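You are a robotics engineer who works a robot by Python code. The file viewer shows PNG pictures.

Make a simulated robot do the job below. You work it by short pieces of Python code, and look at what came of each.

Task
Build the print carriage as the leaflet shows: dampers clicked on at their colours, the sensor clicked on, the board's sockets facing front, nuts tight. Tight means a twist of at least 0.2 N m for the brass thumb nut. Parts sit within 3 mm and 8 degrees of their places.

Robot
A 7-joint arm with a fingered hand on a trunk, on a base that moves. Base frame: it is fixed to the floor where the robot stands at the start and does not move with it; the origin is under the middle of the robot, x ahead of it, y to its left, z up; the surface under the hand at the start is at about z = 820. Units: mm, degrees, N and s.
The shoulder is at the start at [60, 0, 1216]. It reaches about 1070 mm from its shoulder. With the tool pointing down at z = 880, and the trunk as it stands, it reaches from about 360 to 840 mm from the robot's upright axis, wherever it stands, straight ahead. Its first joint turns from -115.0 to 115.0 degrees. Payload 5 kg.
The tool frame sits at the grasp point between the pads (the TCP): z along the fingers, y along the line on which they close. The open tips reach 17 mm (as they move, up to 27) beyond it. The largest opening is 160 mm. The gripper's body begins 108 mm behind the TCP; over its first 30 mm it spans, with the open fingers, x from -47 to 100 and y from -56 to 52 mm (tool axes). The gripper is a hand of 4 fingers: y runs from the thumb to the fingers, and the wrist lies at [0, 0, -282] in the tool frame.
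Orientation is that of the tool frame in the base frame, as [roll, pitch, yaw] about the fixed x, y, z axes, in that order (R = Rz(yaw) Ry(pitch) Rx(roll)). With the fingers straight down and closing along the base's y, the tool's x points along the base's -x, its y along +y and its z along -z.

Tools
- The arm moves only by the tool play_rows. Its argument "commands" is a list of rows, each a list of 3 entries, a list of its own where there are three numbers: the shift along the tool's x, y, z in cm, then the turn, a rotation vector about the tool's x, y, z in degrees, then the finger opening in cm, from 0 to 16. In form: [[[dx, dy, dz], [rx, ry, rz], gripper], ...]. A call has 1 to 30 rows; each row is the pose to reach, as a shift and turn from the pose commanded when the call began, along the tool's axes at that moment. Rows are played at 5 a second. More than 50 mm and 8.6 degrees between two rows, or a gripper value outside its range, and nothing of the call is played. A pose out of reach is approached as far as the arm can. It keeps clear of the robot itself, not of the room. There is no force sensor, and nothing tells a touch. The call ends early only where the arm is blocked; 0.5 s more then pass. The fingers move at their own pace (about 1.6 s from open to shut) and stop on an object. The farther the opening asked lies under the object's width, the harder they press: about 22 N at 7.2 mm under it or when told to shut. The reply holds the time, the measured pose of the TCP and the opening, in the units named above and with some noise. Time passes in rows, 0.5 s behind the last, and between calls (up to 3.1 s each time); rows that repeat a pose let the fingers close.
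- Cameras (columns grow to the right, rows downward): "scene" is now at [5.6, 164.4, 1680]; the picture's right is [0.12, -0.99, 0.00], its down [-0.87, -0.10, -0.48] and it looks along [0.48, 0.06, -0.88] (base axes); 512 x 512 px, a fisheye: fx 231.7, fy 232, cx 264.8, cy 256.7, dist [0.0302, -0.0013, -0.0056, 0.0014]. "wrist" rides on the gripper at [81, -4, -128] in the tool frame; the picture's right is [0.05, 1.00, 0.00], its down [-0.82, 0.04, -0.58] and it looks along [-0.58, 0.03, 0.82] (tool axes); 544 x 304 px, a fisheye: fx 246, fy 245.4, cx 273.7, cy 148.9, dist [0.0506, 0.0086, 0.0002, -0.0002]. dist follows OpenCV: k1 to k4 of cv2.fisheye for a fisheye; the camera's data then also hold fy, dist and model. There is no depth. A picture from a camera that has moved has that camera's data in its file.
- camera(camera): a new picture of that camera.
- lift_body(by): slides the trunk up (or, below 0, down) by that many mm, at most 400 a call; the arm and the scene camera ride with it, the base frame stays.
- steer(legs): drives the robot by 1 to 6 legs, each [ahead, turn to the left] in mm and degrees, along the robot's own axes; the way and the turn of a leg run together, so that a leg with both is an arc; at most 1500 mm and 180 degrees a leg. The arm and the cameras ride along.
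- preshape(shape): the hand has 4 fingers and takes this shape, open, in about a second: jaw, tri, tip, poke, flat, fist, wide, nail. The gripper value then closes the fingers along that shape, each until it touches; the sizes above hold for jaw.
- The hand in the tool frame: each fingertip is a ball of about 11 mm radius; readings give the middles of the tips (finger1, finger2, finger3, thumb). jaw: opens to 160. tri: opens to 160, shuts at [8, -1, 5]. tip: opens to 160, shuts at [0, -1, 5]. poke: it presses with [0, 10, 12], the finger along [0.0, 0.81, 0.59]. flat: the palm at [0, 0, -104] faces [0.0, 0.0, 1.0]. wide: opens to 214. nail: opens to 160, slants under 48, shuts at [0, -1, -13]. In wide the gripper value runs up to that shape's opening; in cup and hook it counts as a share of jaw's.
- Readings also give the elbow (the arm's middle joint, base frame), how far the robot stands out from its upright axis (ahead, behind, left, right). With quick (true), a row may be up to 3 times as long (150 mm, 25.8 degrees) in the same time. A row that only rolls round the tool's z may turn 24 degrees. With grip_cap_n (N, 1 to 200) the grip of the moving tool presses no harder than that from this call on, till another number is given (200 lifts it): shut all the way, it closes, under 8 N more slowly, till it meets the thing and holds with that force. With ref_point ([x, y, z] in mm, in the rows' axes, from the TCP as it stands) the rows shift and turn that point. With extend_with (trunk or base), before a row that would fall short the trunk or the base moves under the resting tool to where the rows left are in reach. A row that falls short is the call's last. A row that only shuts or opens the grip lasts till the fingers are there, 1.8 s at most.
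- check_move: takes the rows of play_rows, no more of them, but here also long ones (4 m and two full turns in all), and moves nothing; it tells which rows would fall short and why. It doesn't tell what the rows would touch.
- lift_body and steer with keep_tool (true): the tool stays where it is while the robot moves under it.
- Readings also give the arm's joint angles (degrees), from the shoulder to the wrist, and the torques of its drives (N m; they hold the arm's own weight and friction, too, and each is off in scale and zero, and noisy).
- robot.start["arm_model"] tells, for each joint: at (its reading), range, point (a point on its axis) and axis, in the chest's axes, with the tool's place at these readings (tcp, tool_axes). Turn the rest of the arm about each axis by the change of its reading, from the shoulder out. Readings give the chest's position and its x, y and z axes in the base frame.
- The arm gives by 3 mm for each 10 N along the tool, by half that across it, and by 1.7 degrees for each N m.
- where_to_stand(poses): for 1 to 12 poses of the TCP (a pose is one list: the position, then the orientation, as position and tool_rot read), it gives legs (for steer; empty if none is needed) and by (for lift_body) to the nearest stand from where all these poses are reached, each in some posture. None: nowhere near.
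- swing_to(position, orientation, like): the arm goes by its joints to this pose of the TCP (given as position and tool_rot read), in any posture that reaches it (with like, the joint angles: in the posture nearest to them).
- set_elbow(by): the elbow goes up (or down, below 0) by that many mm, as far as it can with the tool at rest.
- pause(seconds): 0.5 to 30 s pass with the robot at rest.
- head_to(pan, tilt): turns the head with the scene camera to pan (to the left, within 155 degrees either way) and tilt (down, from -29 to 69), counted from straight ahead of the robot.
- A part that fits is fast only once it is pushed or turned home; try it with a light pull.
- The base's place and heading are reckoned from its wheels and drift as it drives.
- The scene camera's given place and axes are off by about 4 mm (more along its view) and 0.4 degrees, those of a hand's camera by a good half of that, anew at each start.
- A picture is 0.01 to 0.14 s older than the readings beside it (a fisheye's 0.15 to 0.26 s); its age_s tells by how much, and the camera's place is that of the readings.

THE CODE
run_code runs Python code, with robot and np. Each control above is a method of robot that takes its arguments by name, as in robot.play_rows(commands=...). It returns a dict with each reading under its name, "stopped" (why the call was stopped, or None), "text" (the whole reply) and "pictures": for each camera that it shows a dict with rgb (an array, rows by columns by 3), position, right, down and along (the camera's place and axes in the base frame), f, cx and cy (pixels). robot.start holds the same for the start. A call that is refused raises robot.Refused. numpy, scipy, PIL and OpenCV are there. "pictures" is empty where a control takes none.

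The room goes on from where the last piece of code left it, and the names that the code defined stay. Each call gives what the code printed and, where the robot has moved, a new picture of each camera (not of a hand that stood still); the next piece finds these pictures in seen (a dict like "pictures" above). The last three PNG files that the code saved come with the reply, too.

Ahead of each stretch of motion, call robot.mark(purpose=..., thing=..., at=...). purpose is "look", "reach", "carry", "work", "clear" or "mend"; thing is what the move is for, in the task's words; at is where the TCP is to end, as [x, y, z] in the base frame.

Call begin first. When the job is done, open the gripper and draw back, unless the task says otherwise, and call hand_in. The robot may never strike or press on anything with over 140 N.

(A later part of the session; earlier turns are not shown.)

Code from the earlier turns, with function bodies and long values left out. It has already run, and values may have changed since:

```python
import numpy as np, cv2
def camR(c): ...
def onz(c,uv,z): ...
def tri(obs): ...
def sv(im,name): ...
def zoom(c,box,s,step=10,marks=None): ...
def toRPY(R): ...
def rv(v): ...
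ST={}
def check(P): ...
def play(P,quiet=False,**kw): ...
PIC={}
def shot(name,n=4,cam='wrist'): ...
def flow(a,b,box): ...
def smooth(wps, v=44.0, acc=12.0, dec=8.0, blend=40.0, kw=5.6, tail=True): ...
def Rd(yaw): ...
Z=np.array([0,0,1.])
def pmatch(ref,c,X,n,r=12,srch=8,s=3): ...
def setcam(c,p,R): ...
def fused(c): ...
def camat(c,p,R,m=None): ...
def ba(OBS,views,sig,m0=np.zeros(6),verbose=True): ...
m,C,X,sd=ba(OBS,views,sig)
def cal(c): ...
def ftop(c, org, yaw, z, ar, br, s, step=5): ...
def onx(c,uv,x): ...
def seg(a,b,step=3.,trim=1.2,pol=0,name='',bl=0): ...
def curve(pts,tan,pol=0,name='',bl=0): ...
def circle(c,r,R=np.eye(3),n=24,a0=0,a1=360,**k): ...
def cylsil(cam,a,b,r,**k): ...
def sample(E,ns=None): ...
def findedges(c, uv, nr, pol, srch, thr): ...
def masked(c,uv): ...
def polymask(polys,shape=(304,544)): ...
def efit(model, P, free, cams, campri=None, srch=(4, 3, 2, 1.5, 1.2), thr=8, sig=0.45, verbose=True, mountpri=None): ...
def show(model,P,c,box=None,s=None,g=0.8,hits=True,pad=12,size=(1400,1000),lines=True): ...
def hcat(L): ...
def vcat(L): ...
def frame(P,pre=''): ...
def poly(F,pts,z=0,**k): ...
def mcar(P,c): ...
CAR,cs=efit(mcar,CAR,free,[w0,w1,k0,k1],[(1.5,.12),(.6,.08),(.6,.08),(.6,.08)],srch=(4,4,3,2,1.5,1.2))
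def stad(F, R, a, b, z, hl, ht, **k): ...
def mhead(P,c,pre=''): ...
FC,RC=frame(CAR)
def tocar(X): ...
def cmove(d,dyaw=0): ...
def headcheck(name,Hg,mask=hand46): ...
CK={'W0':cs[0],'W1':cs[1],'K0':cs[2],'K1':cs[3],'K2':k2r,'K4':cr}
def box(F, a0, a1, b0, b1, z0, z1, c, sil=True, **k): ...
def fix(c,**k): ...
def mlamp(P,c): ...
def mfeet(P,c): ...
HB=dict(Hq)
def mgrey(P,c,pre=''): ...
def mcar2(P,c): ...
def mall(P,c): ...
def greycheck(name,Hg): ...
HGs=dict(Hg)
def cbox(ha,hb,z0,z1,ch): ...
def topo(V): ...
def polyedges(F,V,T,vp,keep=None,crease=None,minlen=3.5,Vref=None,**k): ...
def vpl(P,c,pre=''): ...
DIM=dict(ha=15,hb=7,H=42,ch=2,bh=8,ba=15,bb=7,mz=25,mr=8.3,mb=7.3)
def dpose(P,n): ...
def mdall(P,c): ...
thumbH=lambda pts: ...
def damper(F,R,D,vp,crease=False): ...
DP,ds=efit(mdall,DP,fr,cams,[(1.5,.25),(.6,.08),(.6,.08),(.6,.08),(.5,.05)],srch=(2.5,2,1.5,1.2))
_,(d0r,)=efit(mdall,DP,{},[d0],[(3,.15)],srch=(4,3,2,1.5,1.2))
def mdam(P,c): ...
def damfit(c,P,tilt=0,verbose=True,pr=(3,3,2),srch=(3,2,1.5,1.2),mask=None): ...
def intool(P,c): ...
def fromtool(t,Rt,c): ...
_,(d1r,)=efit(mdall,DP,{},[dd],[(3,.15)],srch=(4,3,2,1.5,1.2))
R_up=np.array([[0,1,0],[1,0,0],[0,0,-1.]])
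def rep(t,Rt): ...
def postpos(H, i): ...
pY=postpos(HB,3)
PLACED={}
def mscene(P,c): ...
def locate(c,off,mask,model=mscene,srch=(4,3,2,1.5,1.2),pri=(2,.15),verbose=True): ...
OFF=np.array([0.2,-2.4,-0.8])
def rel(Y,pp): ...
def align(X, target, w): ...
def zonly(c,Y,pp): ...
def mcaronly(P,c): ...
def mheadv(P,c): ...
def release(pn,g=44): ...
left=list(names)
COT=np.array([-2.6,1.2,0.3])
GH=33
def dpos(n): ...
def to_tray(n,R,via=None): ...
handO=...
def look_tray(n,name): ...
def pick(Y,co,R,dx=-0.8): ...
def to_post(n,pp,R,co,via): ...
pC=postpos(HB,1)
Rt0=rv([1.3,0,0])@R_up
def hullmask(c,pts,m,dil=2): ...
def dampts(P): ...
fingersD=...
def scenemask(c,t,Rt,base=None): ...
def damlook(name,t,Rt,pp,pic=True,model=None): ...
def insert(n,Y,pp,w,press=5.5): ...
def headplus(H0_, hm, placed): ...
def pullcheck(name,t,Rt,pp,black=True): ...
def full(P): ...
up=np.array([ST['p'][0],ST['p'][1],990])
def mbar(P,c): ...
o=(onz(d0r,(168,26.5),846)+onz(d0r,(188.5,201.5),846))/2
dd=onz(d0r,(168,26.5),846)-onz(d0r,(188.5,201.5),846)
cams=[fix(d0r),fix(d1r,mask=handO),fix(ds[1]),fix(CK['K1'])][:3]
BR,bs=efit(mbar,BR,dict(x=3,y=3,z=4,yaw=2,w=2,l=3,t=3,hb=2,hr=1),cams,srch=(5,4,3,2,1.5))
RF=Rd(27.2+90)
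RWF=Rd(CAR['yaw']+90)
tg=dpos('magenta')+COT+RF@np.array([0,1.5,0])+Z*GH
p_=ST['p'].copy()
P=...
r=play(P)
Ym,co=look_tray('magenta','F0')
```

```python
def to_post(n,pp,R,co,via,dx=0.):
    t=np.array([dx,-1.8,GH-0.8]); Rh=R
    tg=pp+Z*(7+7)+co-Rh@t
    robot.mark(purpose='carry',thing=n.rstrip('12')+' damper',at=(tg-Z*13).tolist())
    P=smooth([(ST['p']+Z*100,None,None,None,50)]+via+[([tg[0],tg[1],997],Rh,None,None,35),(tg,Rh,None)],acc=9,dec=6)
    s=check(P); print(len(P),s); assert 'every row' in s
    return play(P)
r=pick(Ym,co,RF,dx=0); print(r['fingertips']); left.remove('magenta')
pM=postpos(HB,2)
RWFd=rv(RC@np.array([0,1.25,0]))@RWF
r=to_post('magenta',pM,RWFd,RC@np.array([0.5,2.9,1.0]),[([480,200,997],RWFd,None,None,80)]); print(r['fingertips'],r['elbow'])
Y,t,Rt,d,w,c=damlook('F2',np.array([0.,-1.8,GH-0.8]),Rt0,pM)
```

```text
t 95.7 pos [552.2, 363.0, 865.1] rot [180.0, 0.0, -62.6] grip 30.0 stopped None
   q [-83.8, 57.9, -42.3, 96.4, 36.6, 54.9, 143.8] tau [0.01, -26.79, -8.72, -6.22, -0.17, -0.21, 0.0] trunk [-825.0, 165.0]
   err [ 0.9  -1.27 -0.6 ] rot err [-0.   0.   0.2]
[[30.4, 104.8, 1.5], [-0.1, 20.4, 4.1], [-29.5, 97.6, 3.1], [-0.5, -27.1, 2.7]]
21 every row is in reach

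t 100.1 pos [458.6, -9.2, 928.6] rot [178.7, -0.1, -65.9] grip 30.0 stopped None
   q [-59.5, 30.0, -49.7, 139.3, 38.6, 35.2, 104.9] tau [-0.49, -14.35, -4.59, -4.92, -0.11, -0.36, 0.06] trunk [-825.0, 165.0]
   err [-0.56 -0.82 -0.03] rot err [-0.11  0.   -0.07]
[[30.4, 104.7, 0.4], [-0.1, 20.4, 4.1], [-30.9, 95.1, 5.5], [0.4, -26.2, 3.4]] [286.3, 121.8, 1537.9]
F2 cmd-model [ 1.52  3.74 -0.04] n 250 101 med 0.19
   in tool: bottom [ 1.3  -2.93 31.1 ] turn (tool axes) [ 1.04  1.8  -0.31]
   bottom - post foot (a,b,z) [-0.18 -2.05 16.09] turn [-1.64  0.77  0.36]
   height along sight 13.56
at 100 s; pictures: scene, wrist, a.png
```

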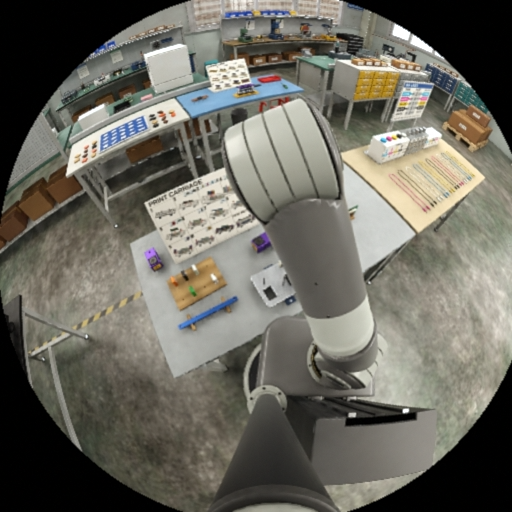

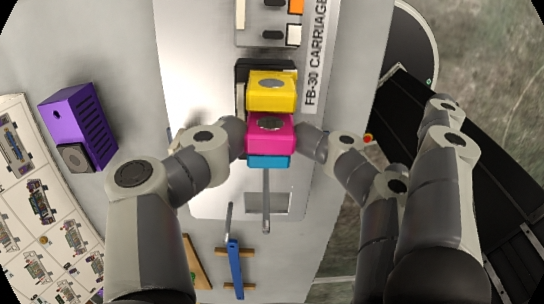

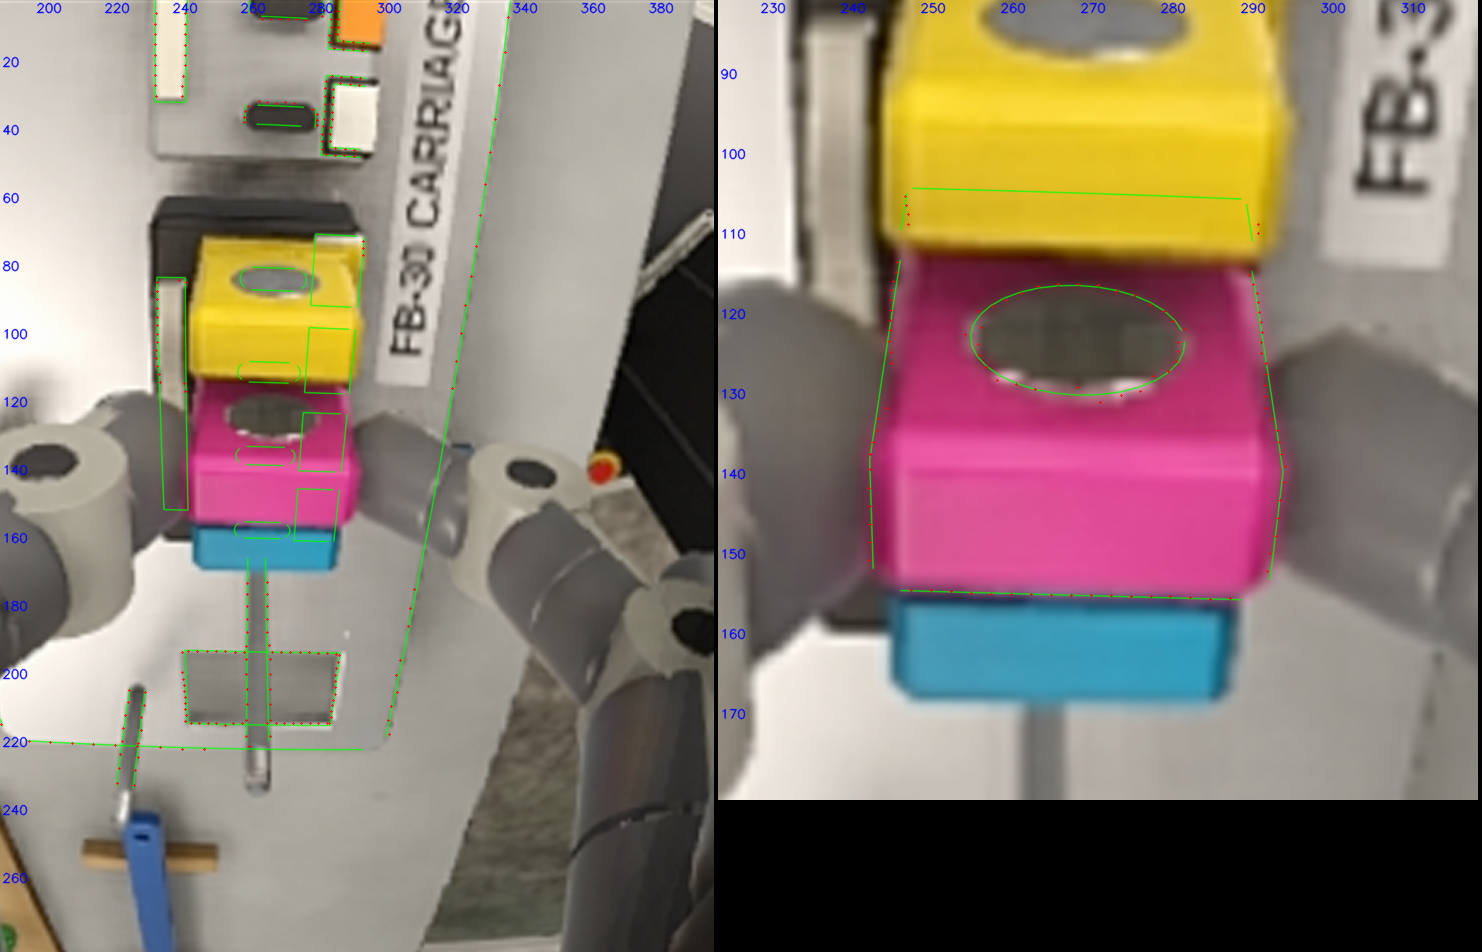

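```python
Yy,cc=damfit(c,PLACED['yellow'],tilt=0,pr=(2,2,1)); rel(Yy,pY); print(zonly(c,Yy,pY))
def mdam2(P,c):
    F,R=frame(P); return damper(F,R,DIM,c['vl'],crease=True)
def damfit2(c,P,mask=None,pr=(3,.6,2,.6,3),verbose=False,srch=(2,1.5,1.2)):
    c=fix(c,vl=vpl(P,c),mask=mask); P=dict(P); P.setdefault('rx',0); P.setdefault('ry',0)
    Q,(cc,)=efit(mdam2,P,dict(x=pr[0],y=pr[0],z=pr[1],yaw=pr[2],rx=pr[4],ry=pr[4]),[c],srch=srch,verbose=verbose); return Q,cc
low=np.zeros((304,544),np.uint8); low[:114]=1
out=[]
for nm,t_ in[('D4',[0,-1.6,28.2]),('E2',[.7,-1.8,31.8]),('F2',[.7,-2.9,31.6])]:
    cc0=camat(PIC[nm],np.zeros(3)+[0,0,1000],Rd(-66)); cc0['fp']=np.array([0,0,1000.]); cc0['fR']=Rd(-66)
    for m_ in(None,low):
        if nm=='F2' and m_ is None: continue
        Q,cc=damfit2(cc0,fromtool(np.array(t_),Rt0,cc0),mask=m_); print(nm,m_ is not None,len(efit.e),end=''); rep(*intool(Q,cc0))
    out.append(show(mdam2,Q,cc,box=(235,98,305,165),s=7))
sv(hcat(out),'a.png')
```

```text
x=470.39(0.13)  y=-31.14(0.22)  z=881.98(0.51)  yaw=24.16(0.56) | n 91 med 0.22
   bottom - post foot (a,b,z) [ 0.31 -0.46  0.58] turn [ 0.    0.   -0.01]
-0.6077177424738326
D4 False 161   in tool: bottom [ 0.15 -1.58 27.74] turn (tool axes) [ 1.06  0.38 -0.49]
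D4 True 133   in tool: bottom [ 0.13 -1.71 27.71] turn (tool axes) [ 1.28  0.31 -0.64]
E2 False 161   in tool: bottom [ 0.69 -1.76 31.43] turn (tool axes) [1.1  0.44 0.07]
E2 True 135   in tool: bottom [ 0.37 -1.85 31.41] turn (tool axes) [ 1.22 -0.13  0.1 ]
F2 True 132   in tool: bottom [ 0.34 -3.02 30.82] turn (tool axes) [ 1.19 -0.52  0.53]
at 100 s; pictures: a.png
```

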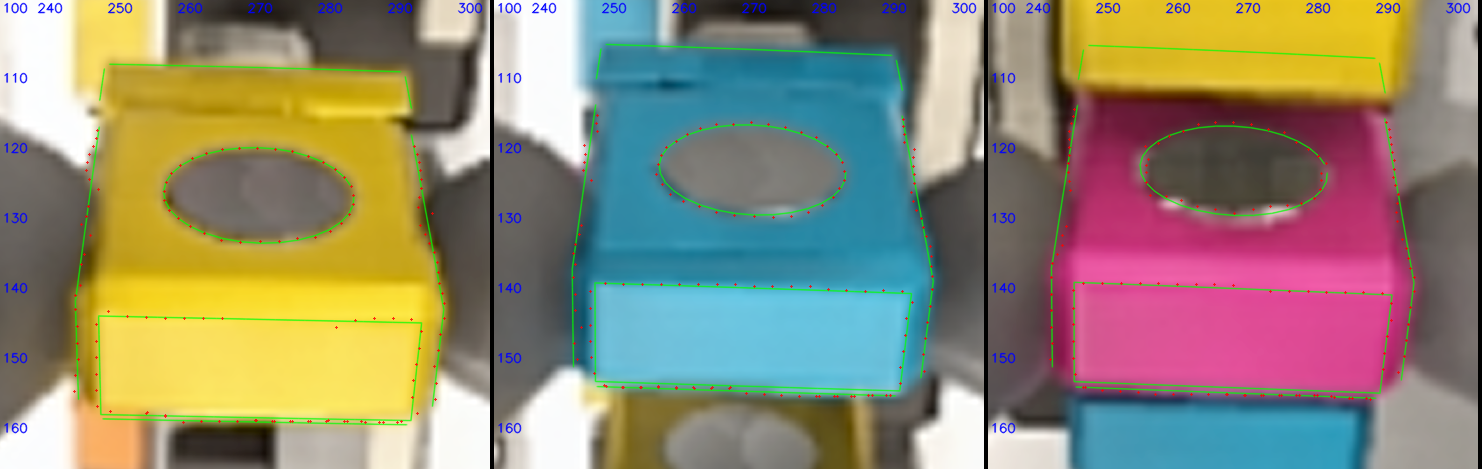

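```python
t=np.array([0.6,-3.0,31.3]); Rt=rv([1.2,0.2,0.1])@R_up
Y=fromtool(t,Rt,c); pt=pM+RC@np.array([0.2,-0.25,0]); d,w=rel(Y,pt)
ps=insert('magenta',Y,pt,w)
Y2,t2,Rt2,d,w2,c=damlook('F3',t+[0,0,-1],Rt,pM)
```

```text
bottom - post foot (a,b,z) [-0.31 -1.1  15.89] turn [-0.05  0.61 -0.08]
t 101.6 pos [458.8, -9.6, 914.3] rot [179.8, 0.0, -65.8] grip 30.3 stopped None
   q [-55.4, 31.2, -45.1, 139.9, 44.9, 31.6, 100.8] tau [-0.74, -10.66, -1.85, -3.17, -0.06, -0.5, 0.04] trunk [-825.0, 165.0]
   err [ 0.1  -2.2   6.09] rot err [ 0.15 -0.42 -0.02]
F3 cmd-model [ 1.31  3.58 -4.  ] n 243 85 med 0.20
   in tool: bottom [ 1.09 -4.   29.39] turn (tool axes) [2.86 0.63 1.25]
   bottom - post foot (a,b,z) [ 1.74 -0.6   1.38] turn [-0.44 -2.2  -1.26]
   height along sight 0.65
at 102 s; pictures: scene, wrist, a.png
```

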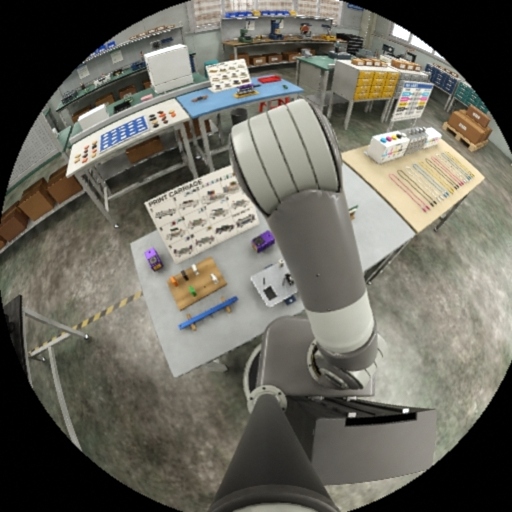

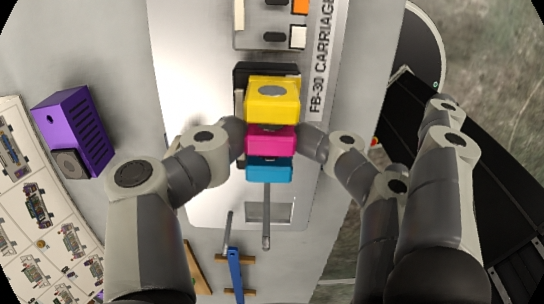

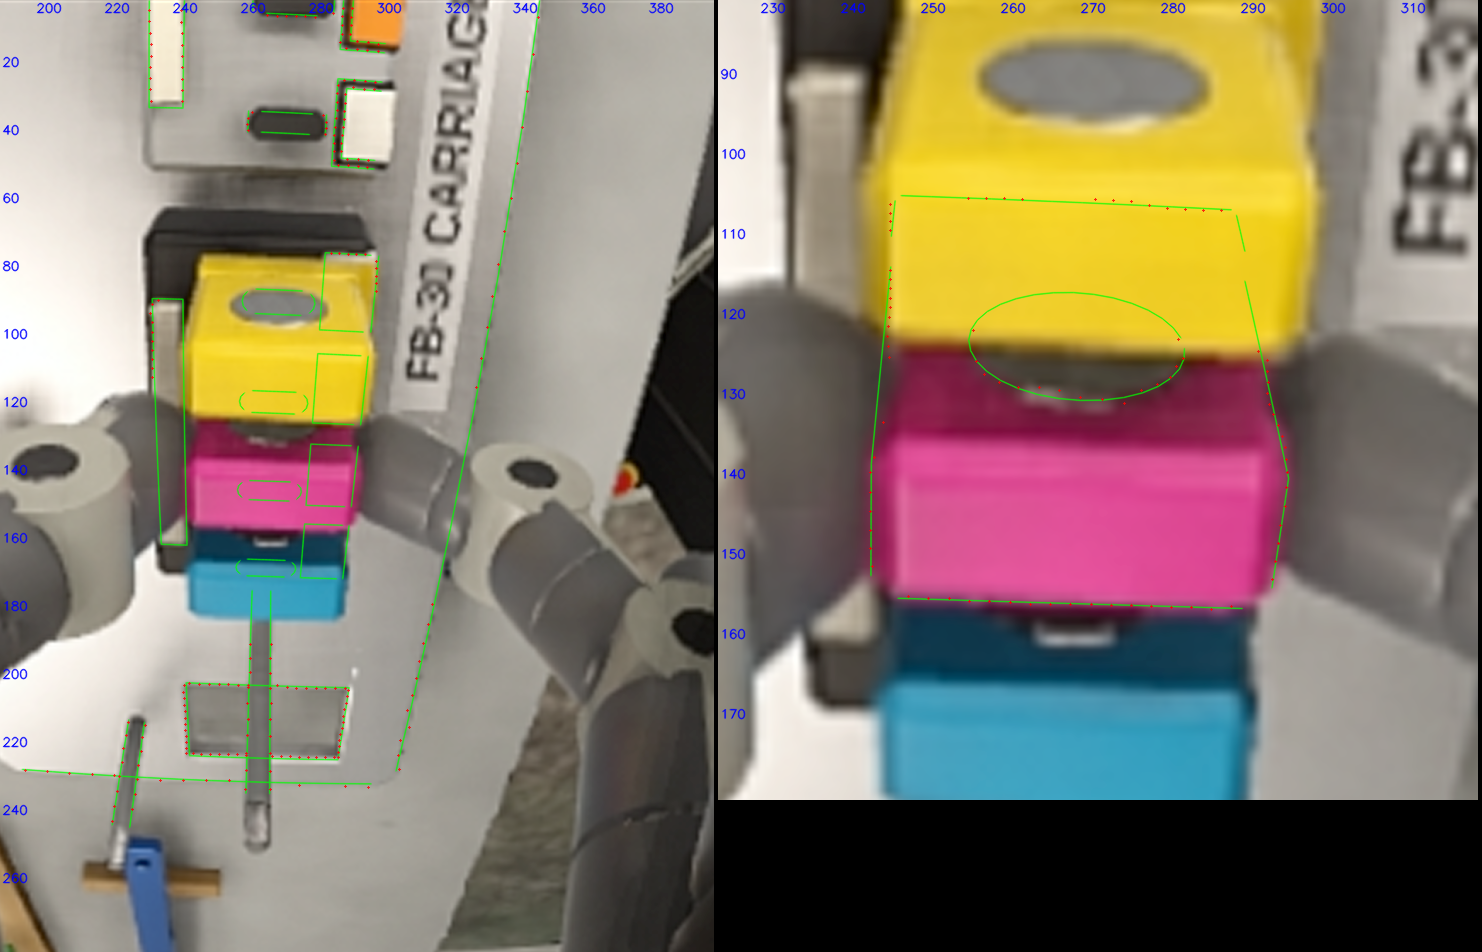

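```python
def topedge(c,pp,z0=0.7):
    # height of a damper from the far edge of its top, taking it to stand on its post
    s=-1 if tocar(c['position'])[1]>tocar(pp)[1] else 1
    def m(P,cc):
        o=pp+Z*P['h']; a=RC[:,0]; b=RC[:,1]
        return [seg(o-10*a+s*6.95*b+Z*40,o+10*a+s*6.95*b+Z*40,1.2),seg(o-10*a-s*4.95*b+Z*42,o+10*a-s*4.95*b+Z*42,1.2)][:1] if False else [seg(o-10*a+s*4.95*b+Z*42,o+10*a+s*4.95*b+Z*42,1.2)]
    Q,_=efit(m,dict(h=z0),dict(h=5),[fix(c)],srch=(4,3,2),verbose=False); return round(Q['h'],2)
print('tops',[topedge(c,p_) for p_ in(pY,pM,pC)])
def pull(ps,name,t,Rt,pps,dz=3.0):
    r=play([(ps+Z*z,ST['R'],ST['g']) for z in(-2,1,dz,dz,dz)])
    c=cal(shot(name)); c=locate(c,OFF,scenemask(c,t,Rt),model=lambda P,c:mcar(CAR,c)+(mgrey(HGs,c) if tocar(ps)[1]>0 else mheadv(HB,c)),verbose=False)
    print('pulled: tops',[topedge(c,p_,2.5) for p_ in pps],'cmd-model',RC.T@(ST['p']-c['fp'])); return c
cp_=pull(ps,'F4',t,Rt,(pY,pM,pC))
sv(hcat([zoom(PIC[k],(215,0,335,250),4) for k in('F3','F4')]),'a.png')
```

```text
tops [np.float64(2.44), np.float64(1.68), np.float64(1.12)]
t 102.7 pos [459.6, -7.6, 915.0] rot [179.6, 0.0, -65.9] grip 30.0 stopped None
   q [-56.3, 30.8, -46.1, 140.0, 43.6, 32.1, 101.6] tau [-0.65, -15.72, -4.84, -4.73, -0.02, -0.35, 0.15] trunk [-825.0, 165.0]
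   err [ 0.9  -0.2  -1.71] rot err [ 0.07 -0.23 -0.12]
pulled: tops [np.float64(4.37), np.float64(3.41), np.float64(2.5)] cmd-model [1.37 3.49 1.74]
at 103 s; pictures: scene, wrist, a.png
```

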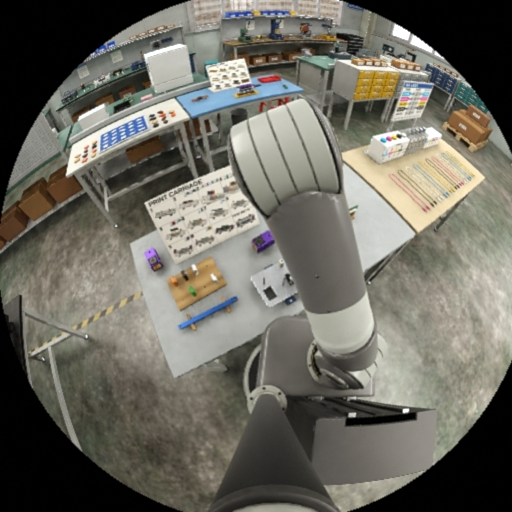

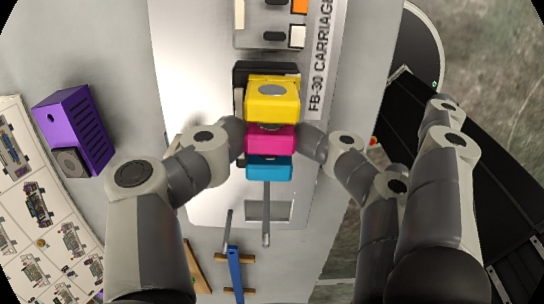

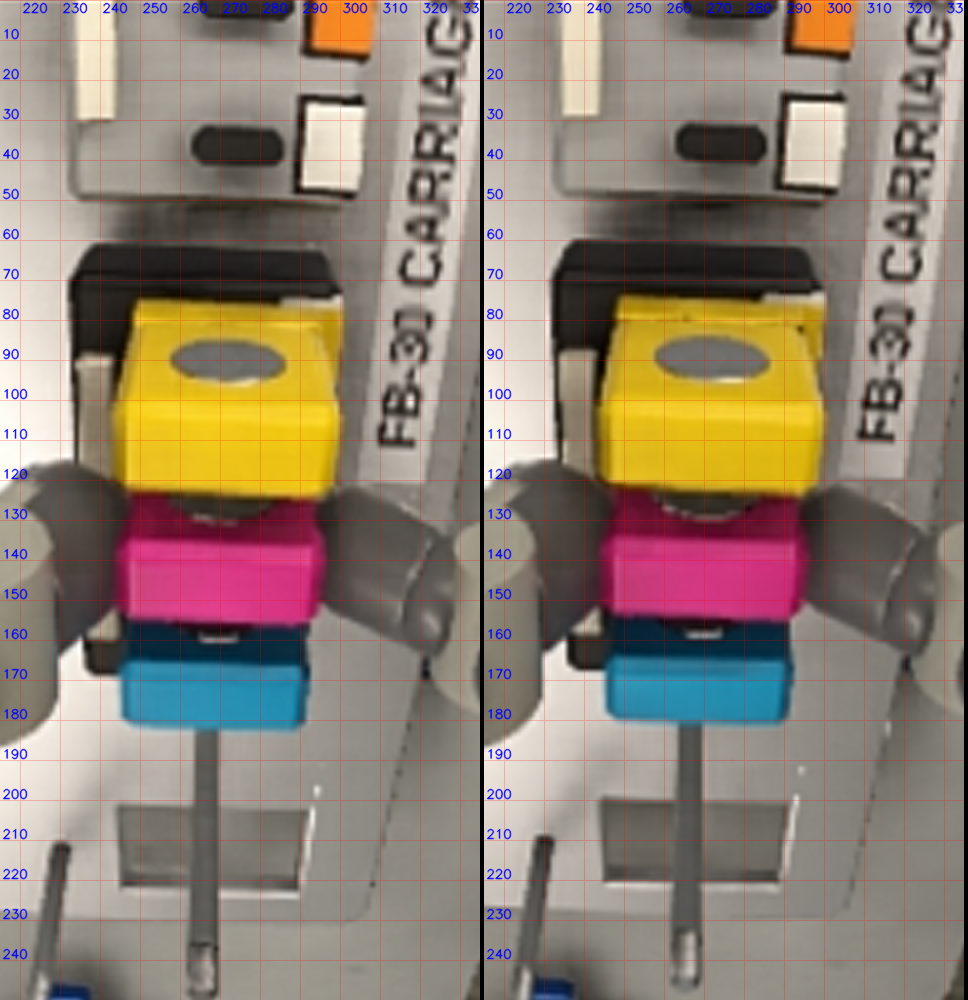

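```python
robot.mark(purpose='clear',thing='magenta damper',at=(ps+Z*70).tolist())
r=release(ps-Z*0.2)
PLACED['magenta']=dict(x=pM[0],y=pM[1],z=pM[2]+0.7,yaw=HB['yaw'])
COT=np.array([-1.7,2.4,-0.6])
def to_tray(n,R,via=None):
    tg=dpos(n)+COT+R@np.array([0,1.7,0])+Z*GH
    robot.mark(purpose='reach',thing=n.rstrip('12')+' damper',at=tg.tolist())
    up=np.array([ST['p'][0],ST['p'][1],988])
    P=smooth([(up,None,44,None,30)]+(via or [])+[([tg[0],tg[1],965],R,44,None,45),(tg+Z*38,R,44)],dec=7)
    s=check(P); print(len(P),s)
    assert 'every row' in s
    return play(P)
r=to_tray('black',RF,[([470,200,988],RF,44,None,80)]); print(r['elbow'],r['fingertips'])
Yb,co=look_tray('black','I0')
```

```text
21 every row is in reach

t 109.5 pos [507.0, 452.7, 902.7] rot [-179.7, -0.1, -62.9] grip 43.9 stopped None
   q [-93.2, 57.8, -45.4, 90.3, 31.9, 62.1, 154.6] tau [-1.2, -26.23, -9.11, -7.49, -0.09, -0.14, 0.16] trunk [-825.0, 165.0]
   err [ 1.33 -0.36 -1.11] rot err [ 0.05 -0.31 -0.1 ]
[200.4, 320.5, 1399.8] [[29.1, 122.0, -12.1], [-0.2, 32.2, 5.6], [-29.9, 121.4, -12.3], [-0.2, -35.4, 3.3]]
black moved by [ 0.07  0.06 -0.09] yaw 27.2 cmd-model [-0.79  2.63  0.14] n 125 med 0.15822849350201273
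at 109 s; pictures: scene, wrist, a.png
```

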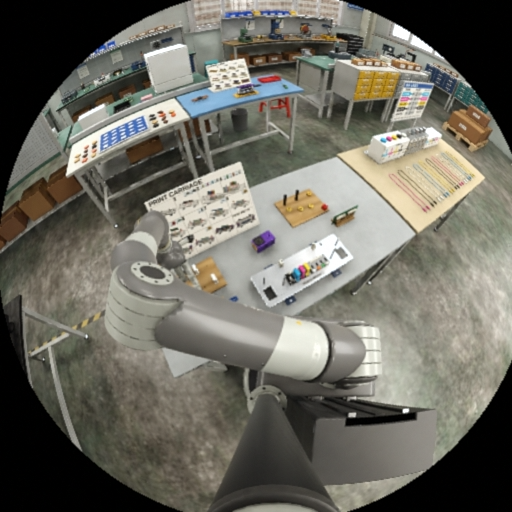

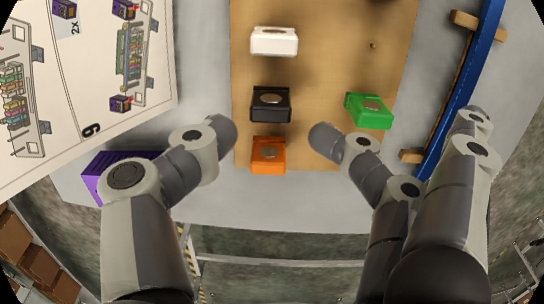

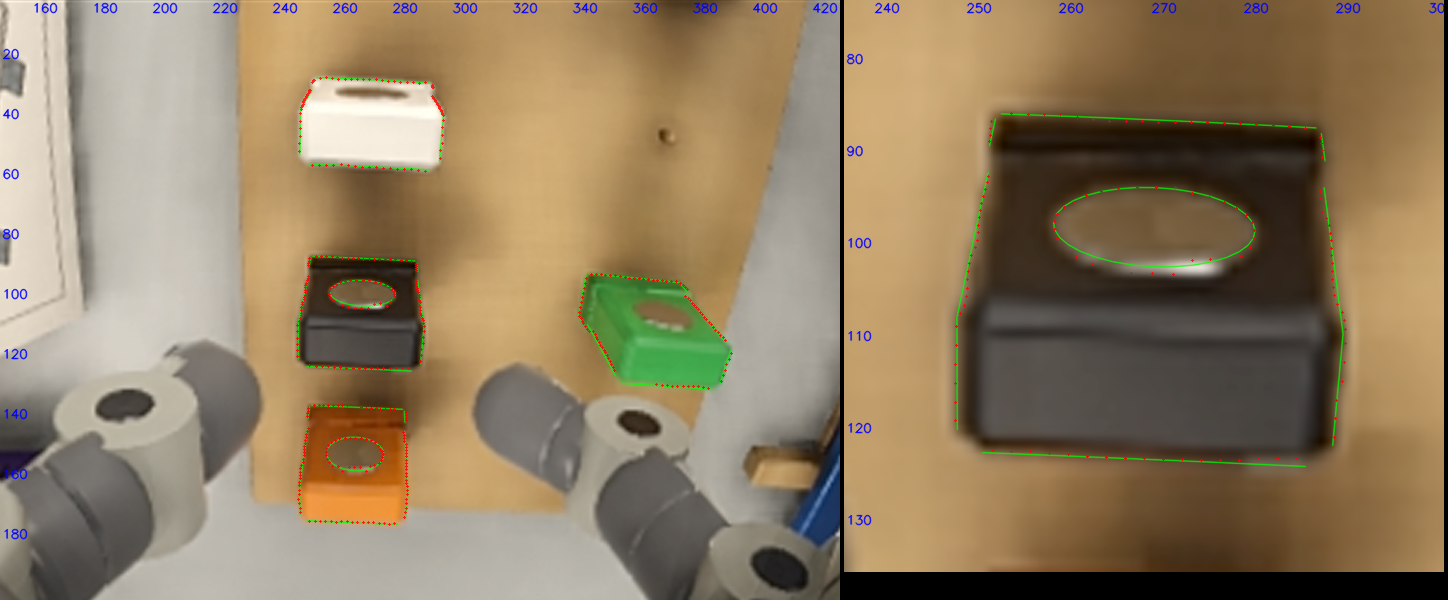

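```python
def inhand(name,t0=None,mask=None):
    c=cal(shot(name)); t0=np.array([0.3,-2.2,GH-1]) if t0 is None else t0
    Q,cc=damfit(c,fromtool(t0,Rt0,c),tilt=3,verbose=False,srch=(4,3,2,1.5),mask=mask); rep(*intool(Q,c))
    Q,cc=damfit2(c,Q,mask=mask); t,Rt=intool(Q,c); rep(t,Rt); return t,Rt,show(mdam2,Q,cc,box=(235,95,305,165),s=7)
def to_post(n,pp,R,co,via,t):
    tg=pp+Z*(7+7)+co-R@t
    robot.mark(purpose='carry',thing=n.rstrip('12')+' damper',at=(tg-Z*13).tolist())
    P=smooth([(ST['p']+Z*100,None,None,None,50)]+via+[([tg[0],tg[1],997],R,None,None,30),(tg,R,None)],acc=9,dec=6)
    s=check(P); print(len(P),s); assert 'every row' in s
    return play(P)
def hoverlook(name,t,Rt,pp):
    c=cal(shot(name)); c=locate(c,OFF,scenemask(c,t,Rt),verbose=False); n0=len(efit.e); align.co=ST['p']-c['fp']
    m=np.zeros((304,544),np.uint8); bc=tocar(c['position'])[1]; bp=tocar(pp)[1]
    for P in PLACED.values():
        if (tocar(frame(P)[0](0,0,0))[1]-bp)*(bc-bp)>0: m=hullmask(c,dampts(P),m,1)
    Y,cc=damfit2(c,fromtool(t,Rt,c),mask=m,pr=(1,.4,1,0,1)); t2,Rt2=intool(Y,c); print(name,'cmd-model',RC.T@align.co,'n',n0,len(efit.e)); rep(t2,Rt2); d,w=rel(Y,pp)
    for k,P in PLACED.items():
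        if abs(tocar(frame(P)[0](0,0,0))[1]-bp)<50: print('   top of',k,topedge(c,frame(P)[0](0,0,-0.7)))
    return Y,t2,Rt2,d,w,c,hcat([show(mscene,CAR,c,box=(190,0,400,280),s=3),show(mdam2,Y,cc,box=(225,80,320,180),s=8)])
r=pick(Yb,co,RF,dx=0); left.remove('black')
t,Rt,im1=inhand('I1')
pK=postpos(HB,0); RWFd=rv(RC@np.array([0,0.9,0]))@RWF
r=to_post('black',pK,RWFd,RC@np.array([1.4,3.6,0.3]),[([470,230,997],RWFd,None,None,80)],t)
Y,t,Rt,d,w,c,im=hoverlook('I2',t,Rt,pK); sv(im,'a.png'); sv(im1,'b.png')
```

```text
t 112.7 pos [508.0, 451.5, 866.4] rot [-179.7, -0.1, -62.9] grip 30.0 stopped None
   q [-91.7, 61.3, -43.3, 89.4, 35.2, 59.1, 154.4] tau [-0.4, -27.42, -9.08, -6.89, -0.13, -0.17, 0.22] trunk [-825.0, 165.0]
   err [ 1.35 -1.85 -0.07] rot err [ 0.05 -0.31 -0.1 ]
   in tool: bottom [-0.52 -1.28 32.58] turn (tool axes) [ 0.85  0.27 -0.03]
   in tool: bottom [-0.59 -1.22 32.41] turn (tool axes) [ 0.61 -0.52 -0.18]
22 every row is in reach

t 117.2 pos [442.5, 32.5, 928.9] rot [179.1, 0.0, -65.8] grip 29.9 stopped None
   q [-66.5, 28.2, -49.1, 141.9, 39.8, 32.8, 111.4] tau [-0.71, -14.58, -3.91, -4.64, -0.17, -0.25, 0.11] trunk [-825.0, 165.0]
   err [0.26 0.13 0.78] rot err [-0.    0.    0.03]
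I2 cmd-model [ 2.38  2.26 -0.7 ] n 157 135
   in tool: bottom [-0.63 -1.33 32.1 ] turn (tool axes) [ 0.79 -0.67 -0.25]
   bottom - post foot (a,b,z) [-0.85  1.43 15.31] turn [0.78 0.09 0.24]
   top of cyan 2.53
   top of magenta 2.83
at 117 s; pictures: scene, wrist, a.png, b.png
```

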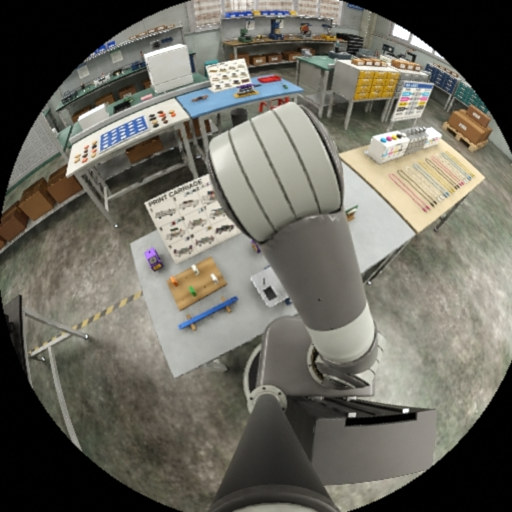

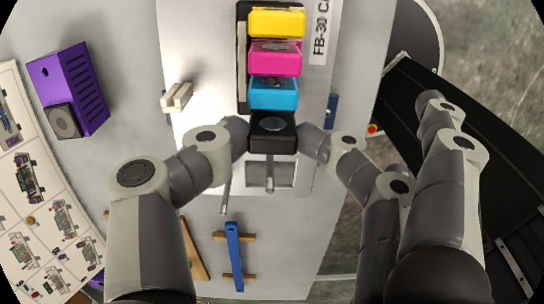

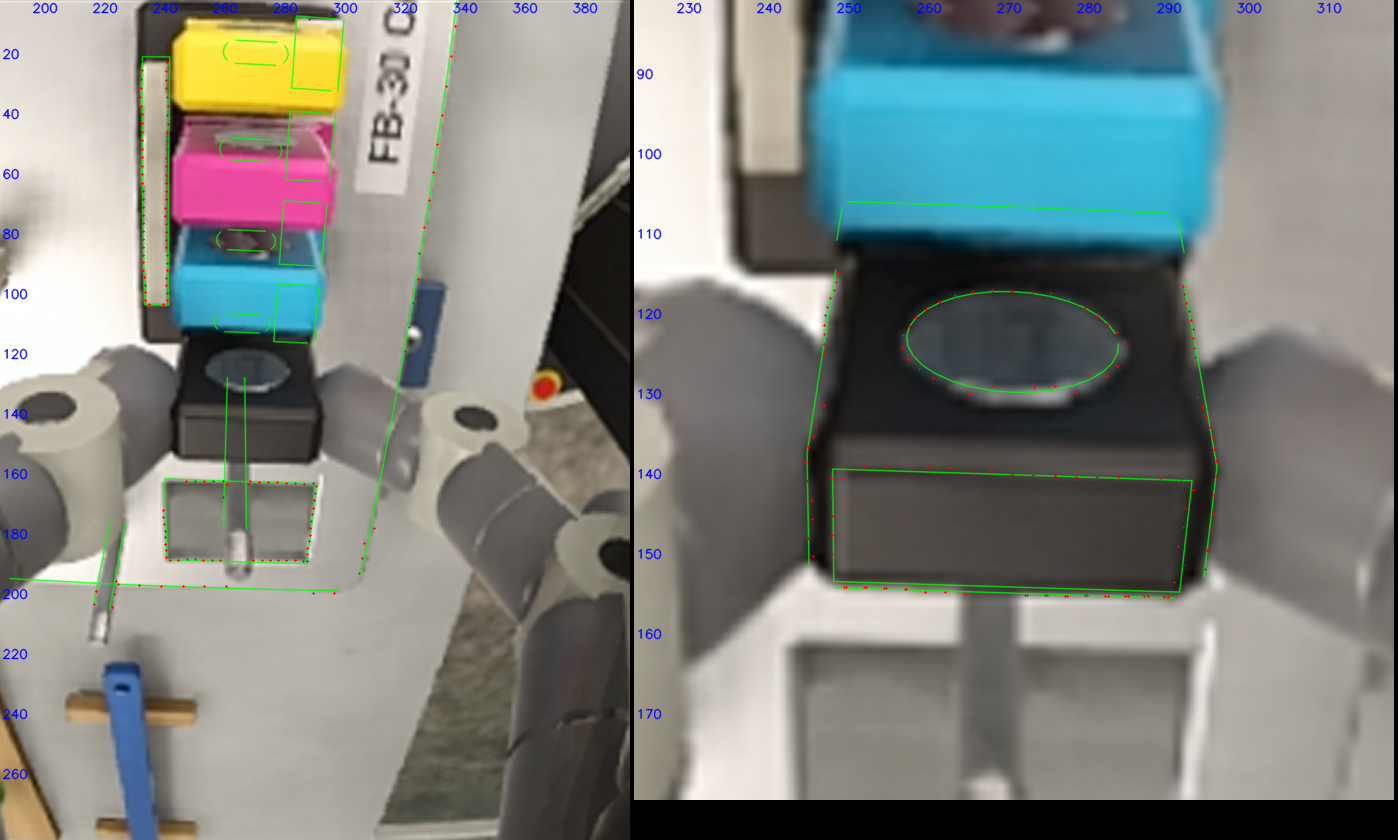

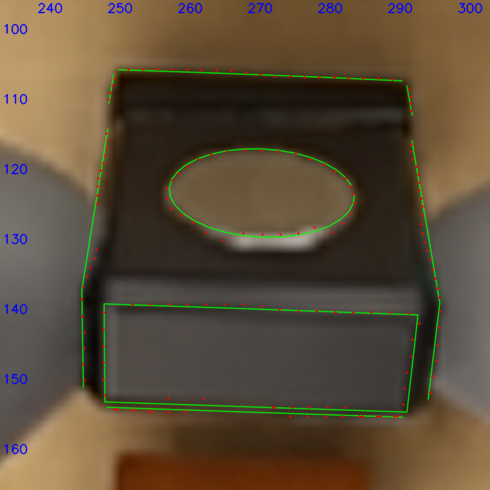

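```python
def obb(P,ha,hb,z0,z1): 
    F,R=frame(P); return (F(0,0,(z0+z1)/2),R,np.array([ha,hb,(z1-z0)/2]))
def hidden(pts,vp,boxes):
    h=np.zeros(len(pts),bool)
    for o,R,e in boxes:
        a=(pts-o)@R; d=(vp-o)@R-a; d=np.where(np.abs(d)<1e-9,1e-9,d)
        t1=(-e-a)/d; t2=(e-a)/d; tn=np.minimum(t1,t2).max(1); tf=np.maximum(t1,t2).min(1)
        h|=(tn<tf)&(tf>0.0)&(tn<1)
    return h
def cull(E,vp,boxes):
    out=[]
    for e in E:
        p,t,pol,bl,nm,_=sample([e]); k=~hidden(p,vp,boxes)
        if k.sum()>=2: out.append(curve(p[k],t[k],pol=e['pol'],name=e['name'],bl=e['bl']))
    return out
def scene_edges(c,held=[],heads=(True,True),dams=True):
    vp=c['position']; B={k:obb(P,15.8,7.8,0.8,42.8) for k,P in PLACED.items()}; HBX=[obb(H_,22,43,-22,-.6) for H_ in(HB,HGs)]
    E=cull(mcar(CAR,c),vp,list(B.values())+held+[obb(H_,24,45,-22,1) for H_ in(HB,HGs)])
    if heads[0]: E+=cull(mheadv(HB,c),vp,list(B.values())+held)
    if heads[1]: E+=cull(mgrey(HGs,c),vp,list(B.values())+held)
    if dams:
        for k,P in PLACED.items():
            if not heads[0 if tocar(frame(P)[0](0,0,0))[1]>0 else 1]: continue
            F,R=frame(P); E+=cull([e for e in damper(F,R,DIM,vpl(P,c)) if e['name']!='base'],vp,[b for kk,b in B.items() if kk!=k]+held)
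    return E
def loc2(c0,held=lambda c:[],mask=None,off=None,heads=(True,True),extra=None,srch=(4,3,2,1.5,1.2),pri=(2,.15),verbose=False):
    off=OFF if off is None else off
    c=setcam(c0,c0['position']+off,camR(c0)); c['fp']=c0['fp']+off; c['mask']=mask; c['win']={1:False,-1:False}; c['vp']=c['position'].copy()
    E=scene_edges(c,held(c),heads)+(extra(c) if extra else [])
    _,(cr,)=efit(lambda P,cc:E,CAR,{},[c],[pri],srch=srch,verbose=verbose); cr['E']=E; cr['n']=len(efit.e); return cr
c=loc2(cal(PIC['I2']),lambda c:[obb(fromtool(t,Rt,c),16.5,8.5,-1,43.5)],fingersD,verbose=True); align.co=ST['p']-c['fp']; print(RC.T@align.co)
Y=fromtool(np.array([-.5,-1.3,32.2]),rv([.8,-.3,-.2])@R_up,c); d,w=rel(Y,pK)
sv(show(lambda P,cc:cc['E'],CAR,c,box=(190,0,360,230),s=4.5),'a.png')
```

```text
| n 325 med 0.24
   cam 0  [-1.18 -1.42  1.53  0.19  0.2  -0.03]
[ 2.14  2.88 -0.76]
   bottom - post foot (a,b,z) [-0.71  0.79 15.27] turn [0.6  0.2  0.17]
at 117 s; pictures: a.png
```

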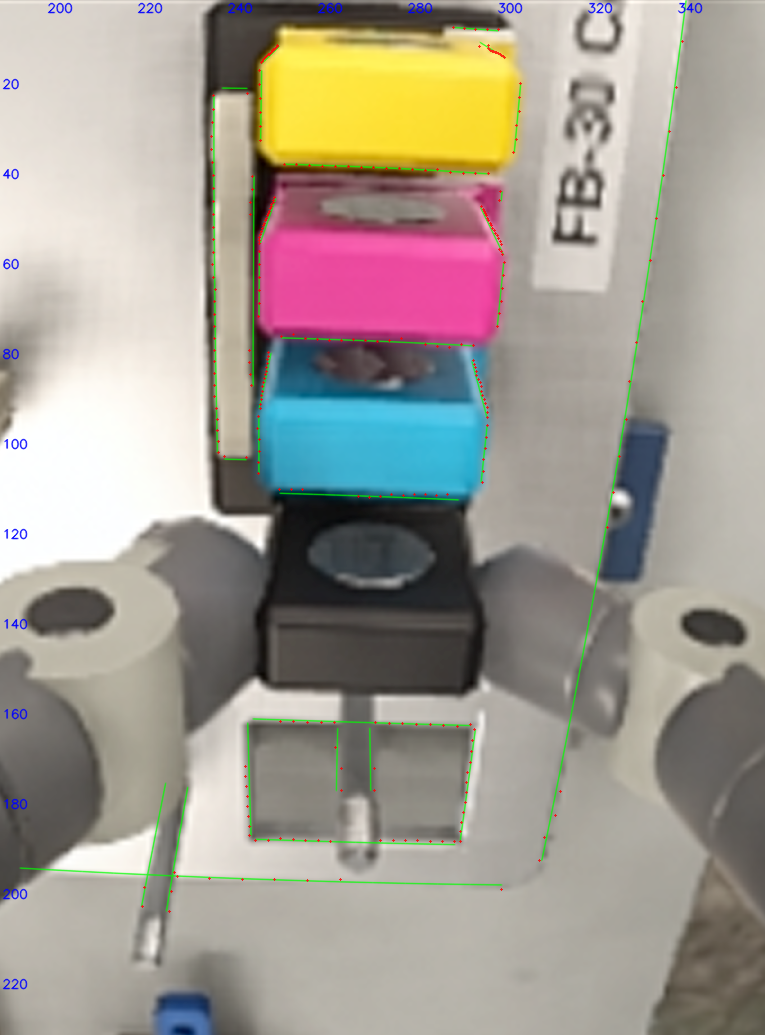

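```python
def topedge(c,pp,z0=0.7):
    s=-1 if tocar(c['position'])[1]>tocar(pp)[1] else 1
    dv=tocar(c['position'])-tocar(pp+Z*42); steep=abs(dv[1])<dv[2]
    bb,zz=(6.95,40) if steep else (4.95,42)
    def m(P,cc):
        o=pp+Z*P['h']; a=RC[:,0]; b=RC[:,1]
        return [seg(o-10*a+s*bb*b+Z*zz,o+10*a+s*bb*b+Z*zz,1.2)]
    Q,_=efit(m,dict(h=z0),dict(h=5),[fix(c)],srch=(4,3,2),verbose=False); return float(round(Q['h'],2))
def presscheck(name,t,Rt,pps,which):
    c=loc2(cal(shot(name)),lambda c:[obb(fromtool(t,Rt,c),16.5,8.5,-2,44.5)],fingersD)
    print(name,'pressed: tops',[topedge(c,p_) for p_ in pps],'cmd-model',RC.T@(ST['p']-c['fp']),'n',c['n']); return c
def pull(ps,name,t,Rt,pps,which,dz=3.2):
    r=play([(ps+Z*z,ST['R'],ST['g']) for z in(-2,1,dz,dz,dz)])
    c=loc2(cal(shot(name)),lambda c:[obb(fromtool(t,Rt,c),16.5,8.5,-2,44.5)],fingersD,heads=(which!=0,which!=1))
    print(name,'pulled: tops',[topedge(c,p_,2.5) for p_ in pps],'cmd-model',RC.T@(ST['p']-c['fp']),'n',c['n']); return c
ps=insert('black',Y,pK,w)
c=presscheck('I3',t,Rt,(pM,pC,pK),0)
```

```text
t 118.9 pos [442.9, 31.3, 913.2] rot [179.5, -0.6, -65.8] grip 30.6 stopped None
   q [-63.5, 30.0, -45.4, 141.9, 44.9, 29.8, 108.8] tau [-0.94, -10.52, -2.24, -2.23, -0.14, -0.4, 0.08] trunk [-825.0, 165.0]
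   err [-0.1  -0.81  4.85] rot err [-0.08 -0.25  0.13]
I3 pressed: tops [1.25, 0.57, 0.55] cmd-model [ 1.76  2.8  -4.35] n 335
at 119 s; pictures: scene, wrist
```

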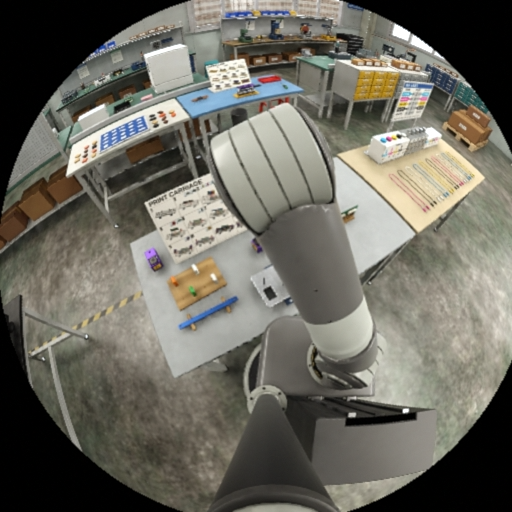

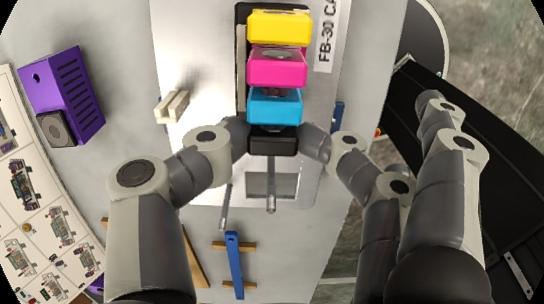

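```python
c=pull(ps,'I4',t,Rt,(pM,pC,pK),0)
def shifts(a,b,boxes): 
    print({k:flow(PIC[a]['rgb'],PIC[b]['rgb'],v).round(2).tolist() for k,v in boxes.items()})
shifts('I3','I4',{'held':(248,132,298,160),'neighbour':(248,84,303,122),'strip':(232,20,250,110),'label':(315,5,340,75),'window':(240,166,300,204)})
sv(hcat([zoom(PIC[k],(215,0,345,230),4.3) for k in('I3','I4')]),'a.png')
```

```text
t 119.9 pos [443.0, 31.1, 916.1] rot [179.4, -0.6, -65.9] grip 29.8 stopped None
   q [-64.4, 29.7, -46.3, 141.9, 43.7, 30.4, 109.6] tau [-0.17, -15.38, -3.77, -5.0, -0.11, -0.2, 0.14] trunk [-825.0, 165.0]
   err [-0.   -1.01 -0.95] rot err [-0.12 -0.16  0.03]
I4 pulled: tops [-0.06, -0.06, 0.96] cmd-model [1.37 3.05 2.34] n 117
{'held': [-0.029999999329447746, -1.4900000095367432], 'neighbour': [-0.07000000029802322, -1.9800000190734863], 'strip': [-0.009999999776482582, -0.4099999964237213], 'label': [-1.309999942779541, 0.3499999940395355], 'window': [-0.4300000071525574, -0.46000000834465027]}
at 120 s; pictures: scene, wrist, a.png
```

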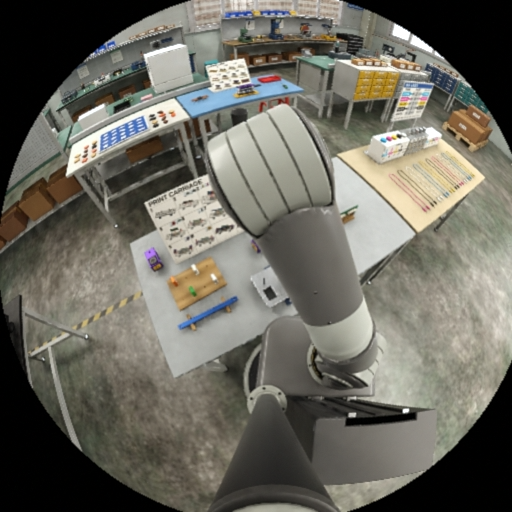

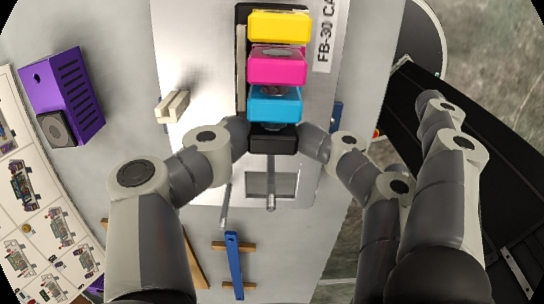

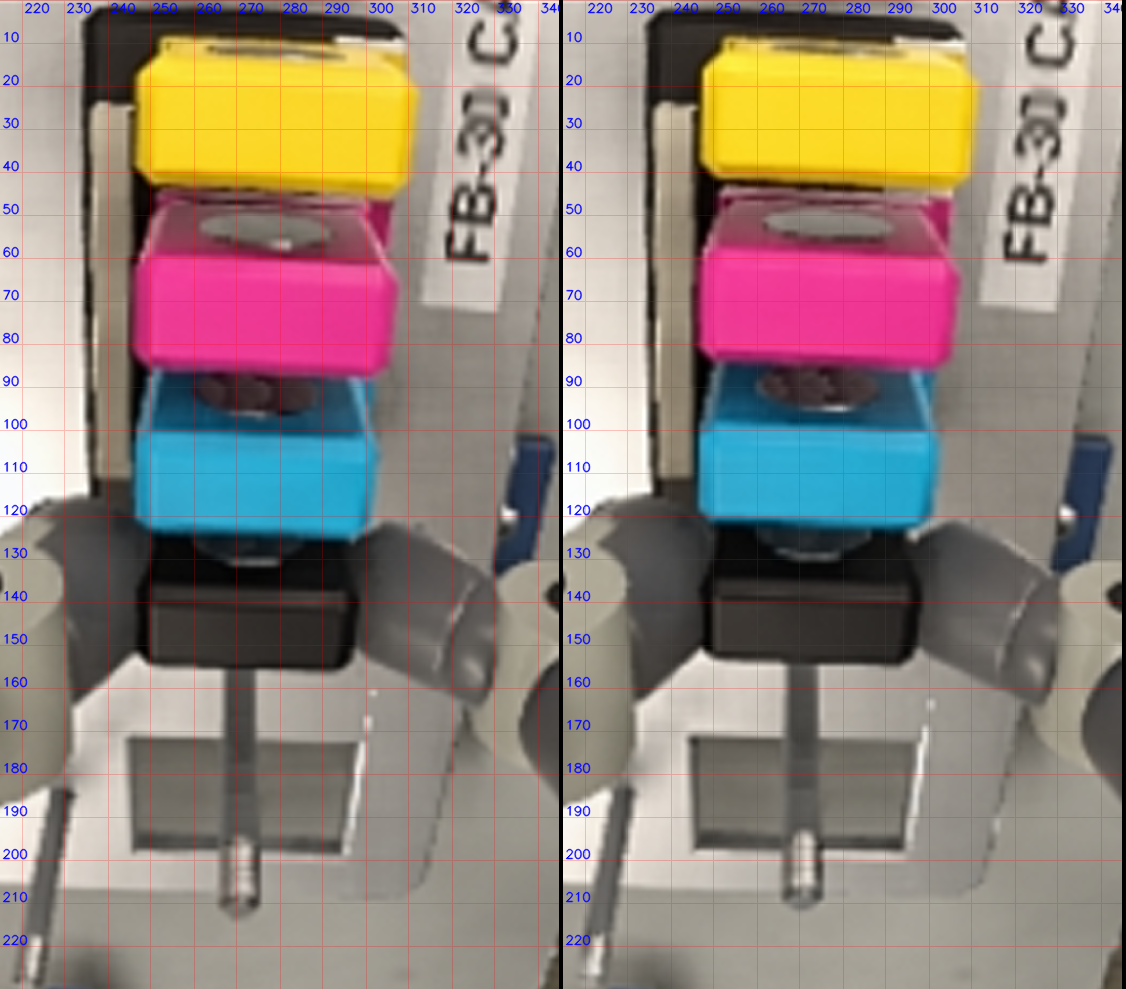

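```python
r=play([(ps+Z*z,ST['R'],ST['g']) for z in(5.2,5.2,5.2)])
c=loc2(cal(shot('I5')),lambda c:[obb(fromtool(t,Rt,c),16.5,8.5,-2,44.5)],fingersD,heads=(False,True))
print('tops',[topedge(c,p_,2.5) for p_ in (pM,pC,pK)],'cmd-model',RC.T@(ST['p']-c['fp']))
shifts('I4','I5',{'held':(248,132,298,160),'neighbour':(248,84,303,122),'strip':(232,20,250,110),'label':(315,5,340,75),'window':(240,166,300,204)})
sv(hcat([zoom(PIC[k],(215,0,345,230),4.3) for k in('I4','I5')]),'a.png')
```

```text
t 120.6 pos [443.1, 30.4, 917.7] rot [179.4, -0.6, -65.9] grip 29.9 stopped None
   q [-64.8, 29.4, -46.8, 141.9, 43.1, 30.7, 109.9] tau [-1.37, -15.05, -3.91, -5.3, -0.12, -0.12, 0.19] trunk [-825.0, 165.0]
   err [ 0.1  -1.71 -1.35] rot err [-0.12 -0.16  0.03]
tops [1.29, 0.89, 2.78] cmd-model [1.83 3.13 2.16]
{'held': [-0.18000000715255737, -0.1899999976158142], 'neighbour': [0.029999999329447746, -0.5400000214576721], 'strip': [0.17000000178813934, 0.12999999523162842], 'label': [-0.800000011920929, -0.3100000023841858], 'window': [-0.05000000074505806, -1.5399999618530273]}
at 121 s; pictures: scene, wrist, a.png
```

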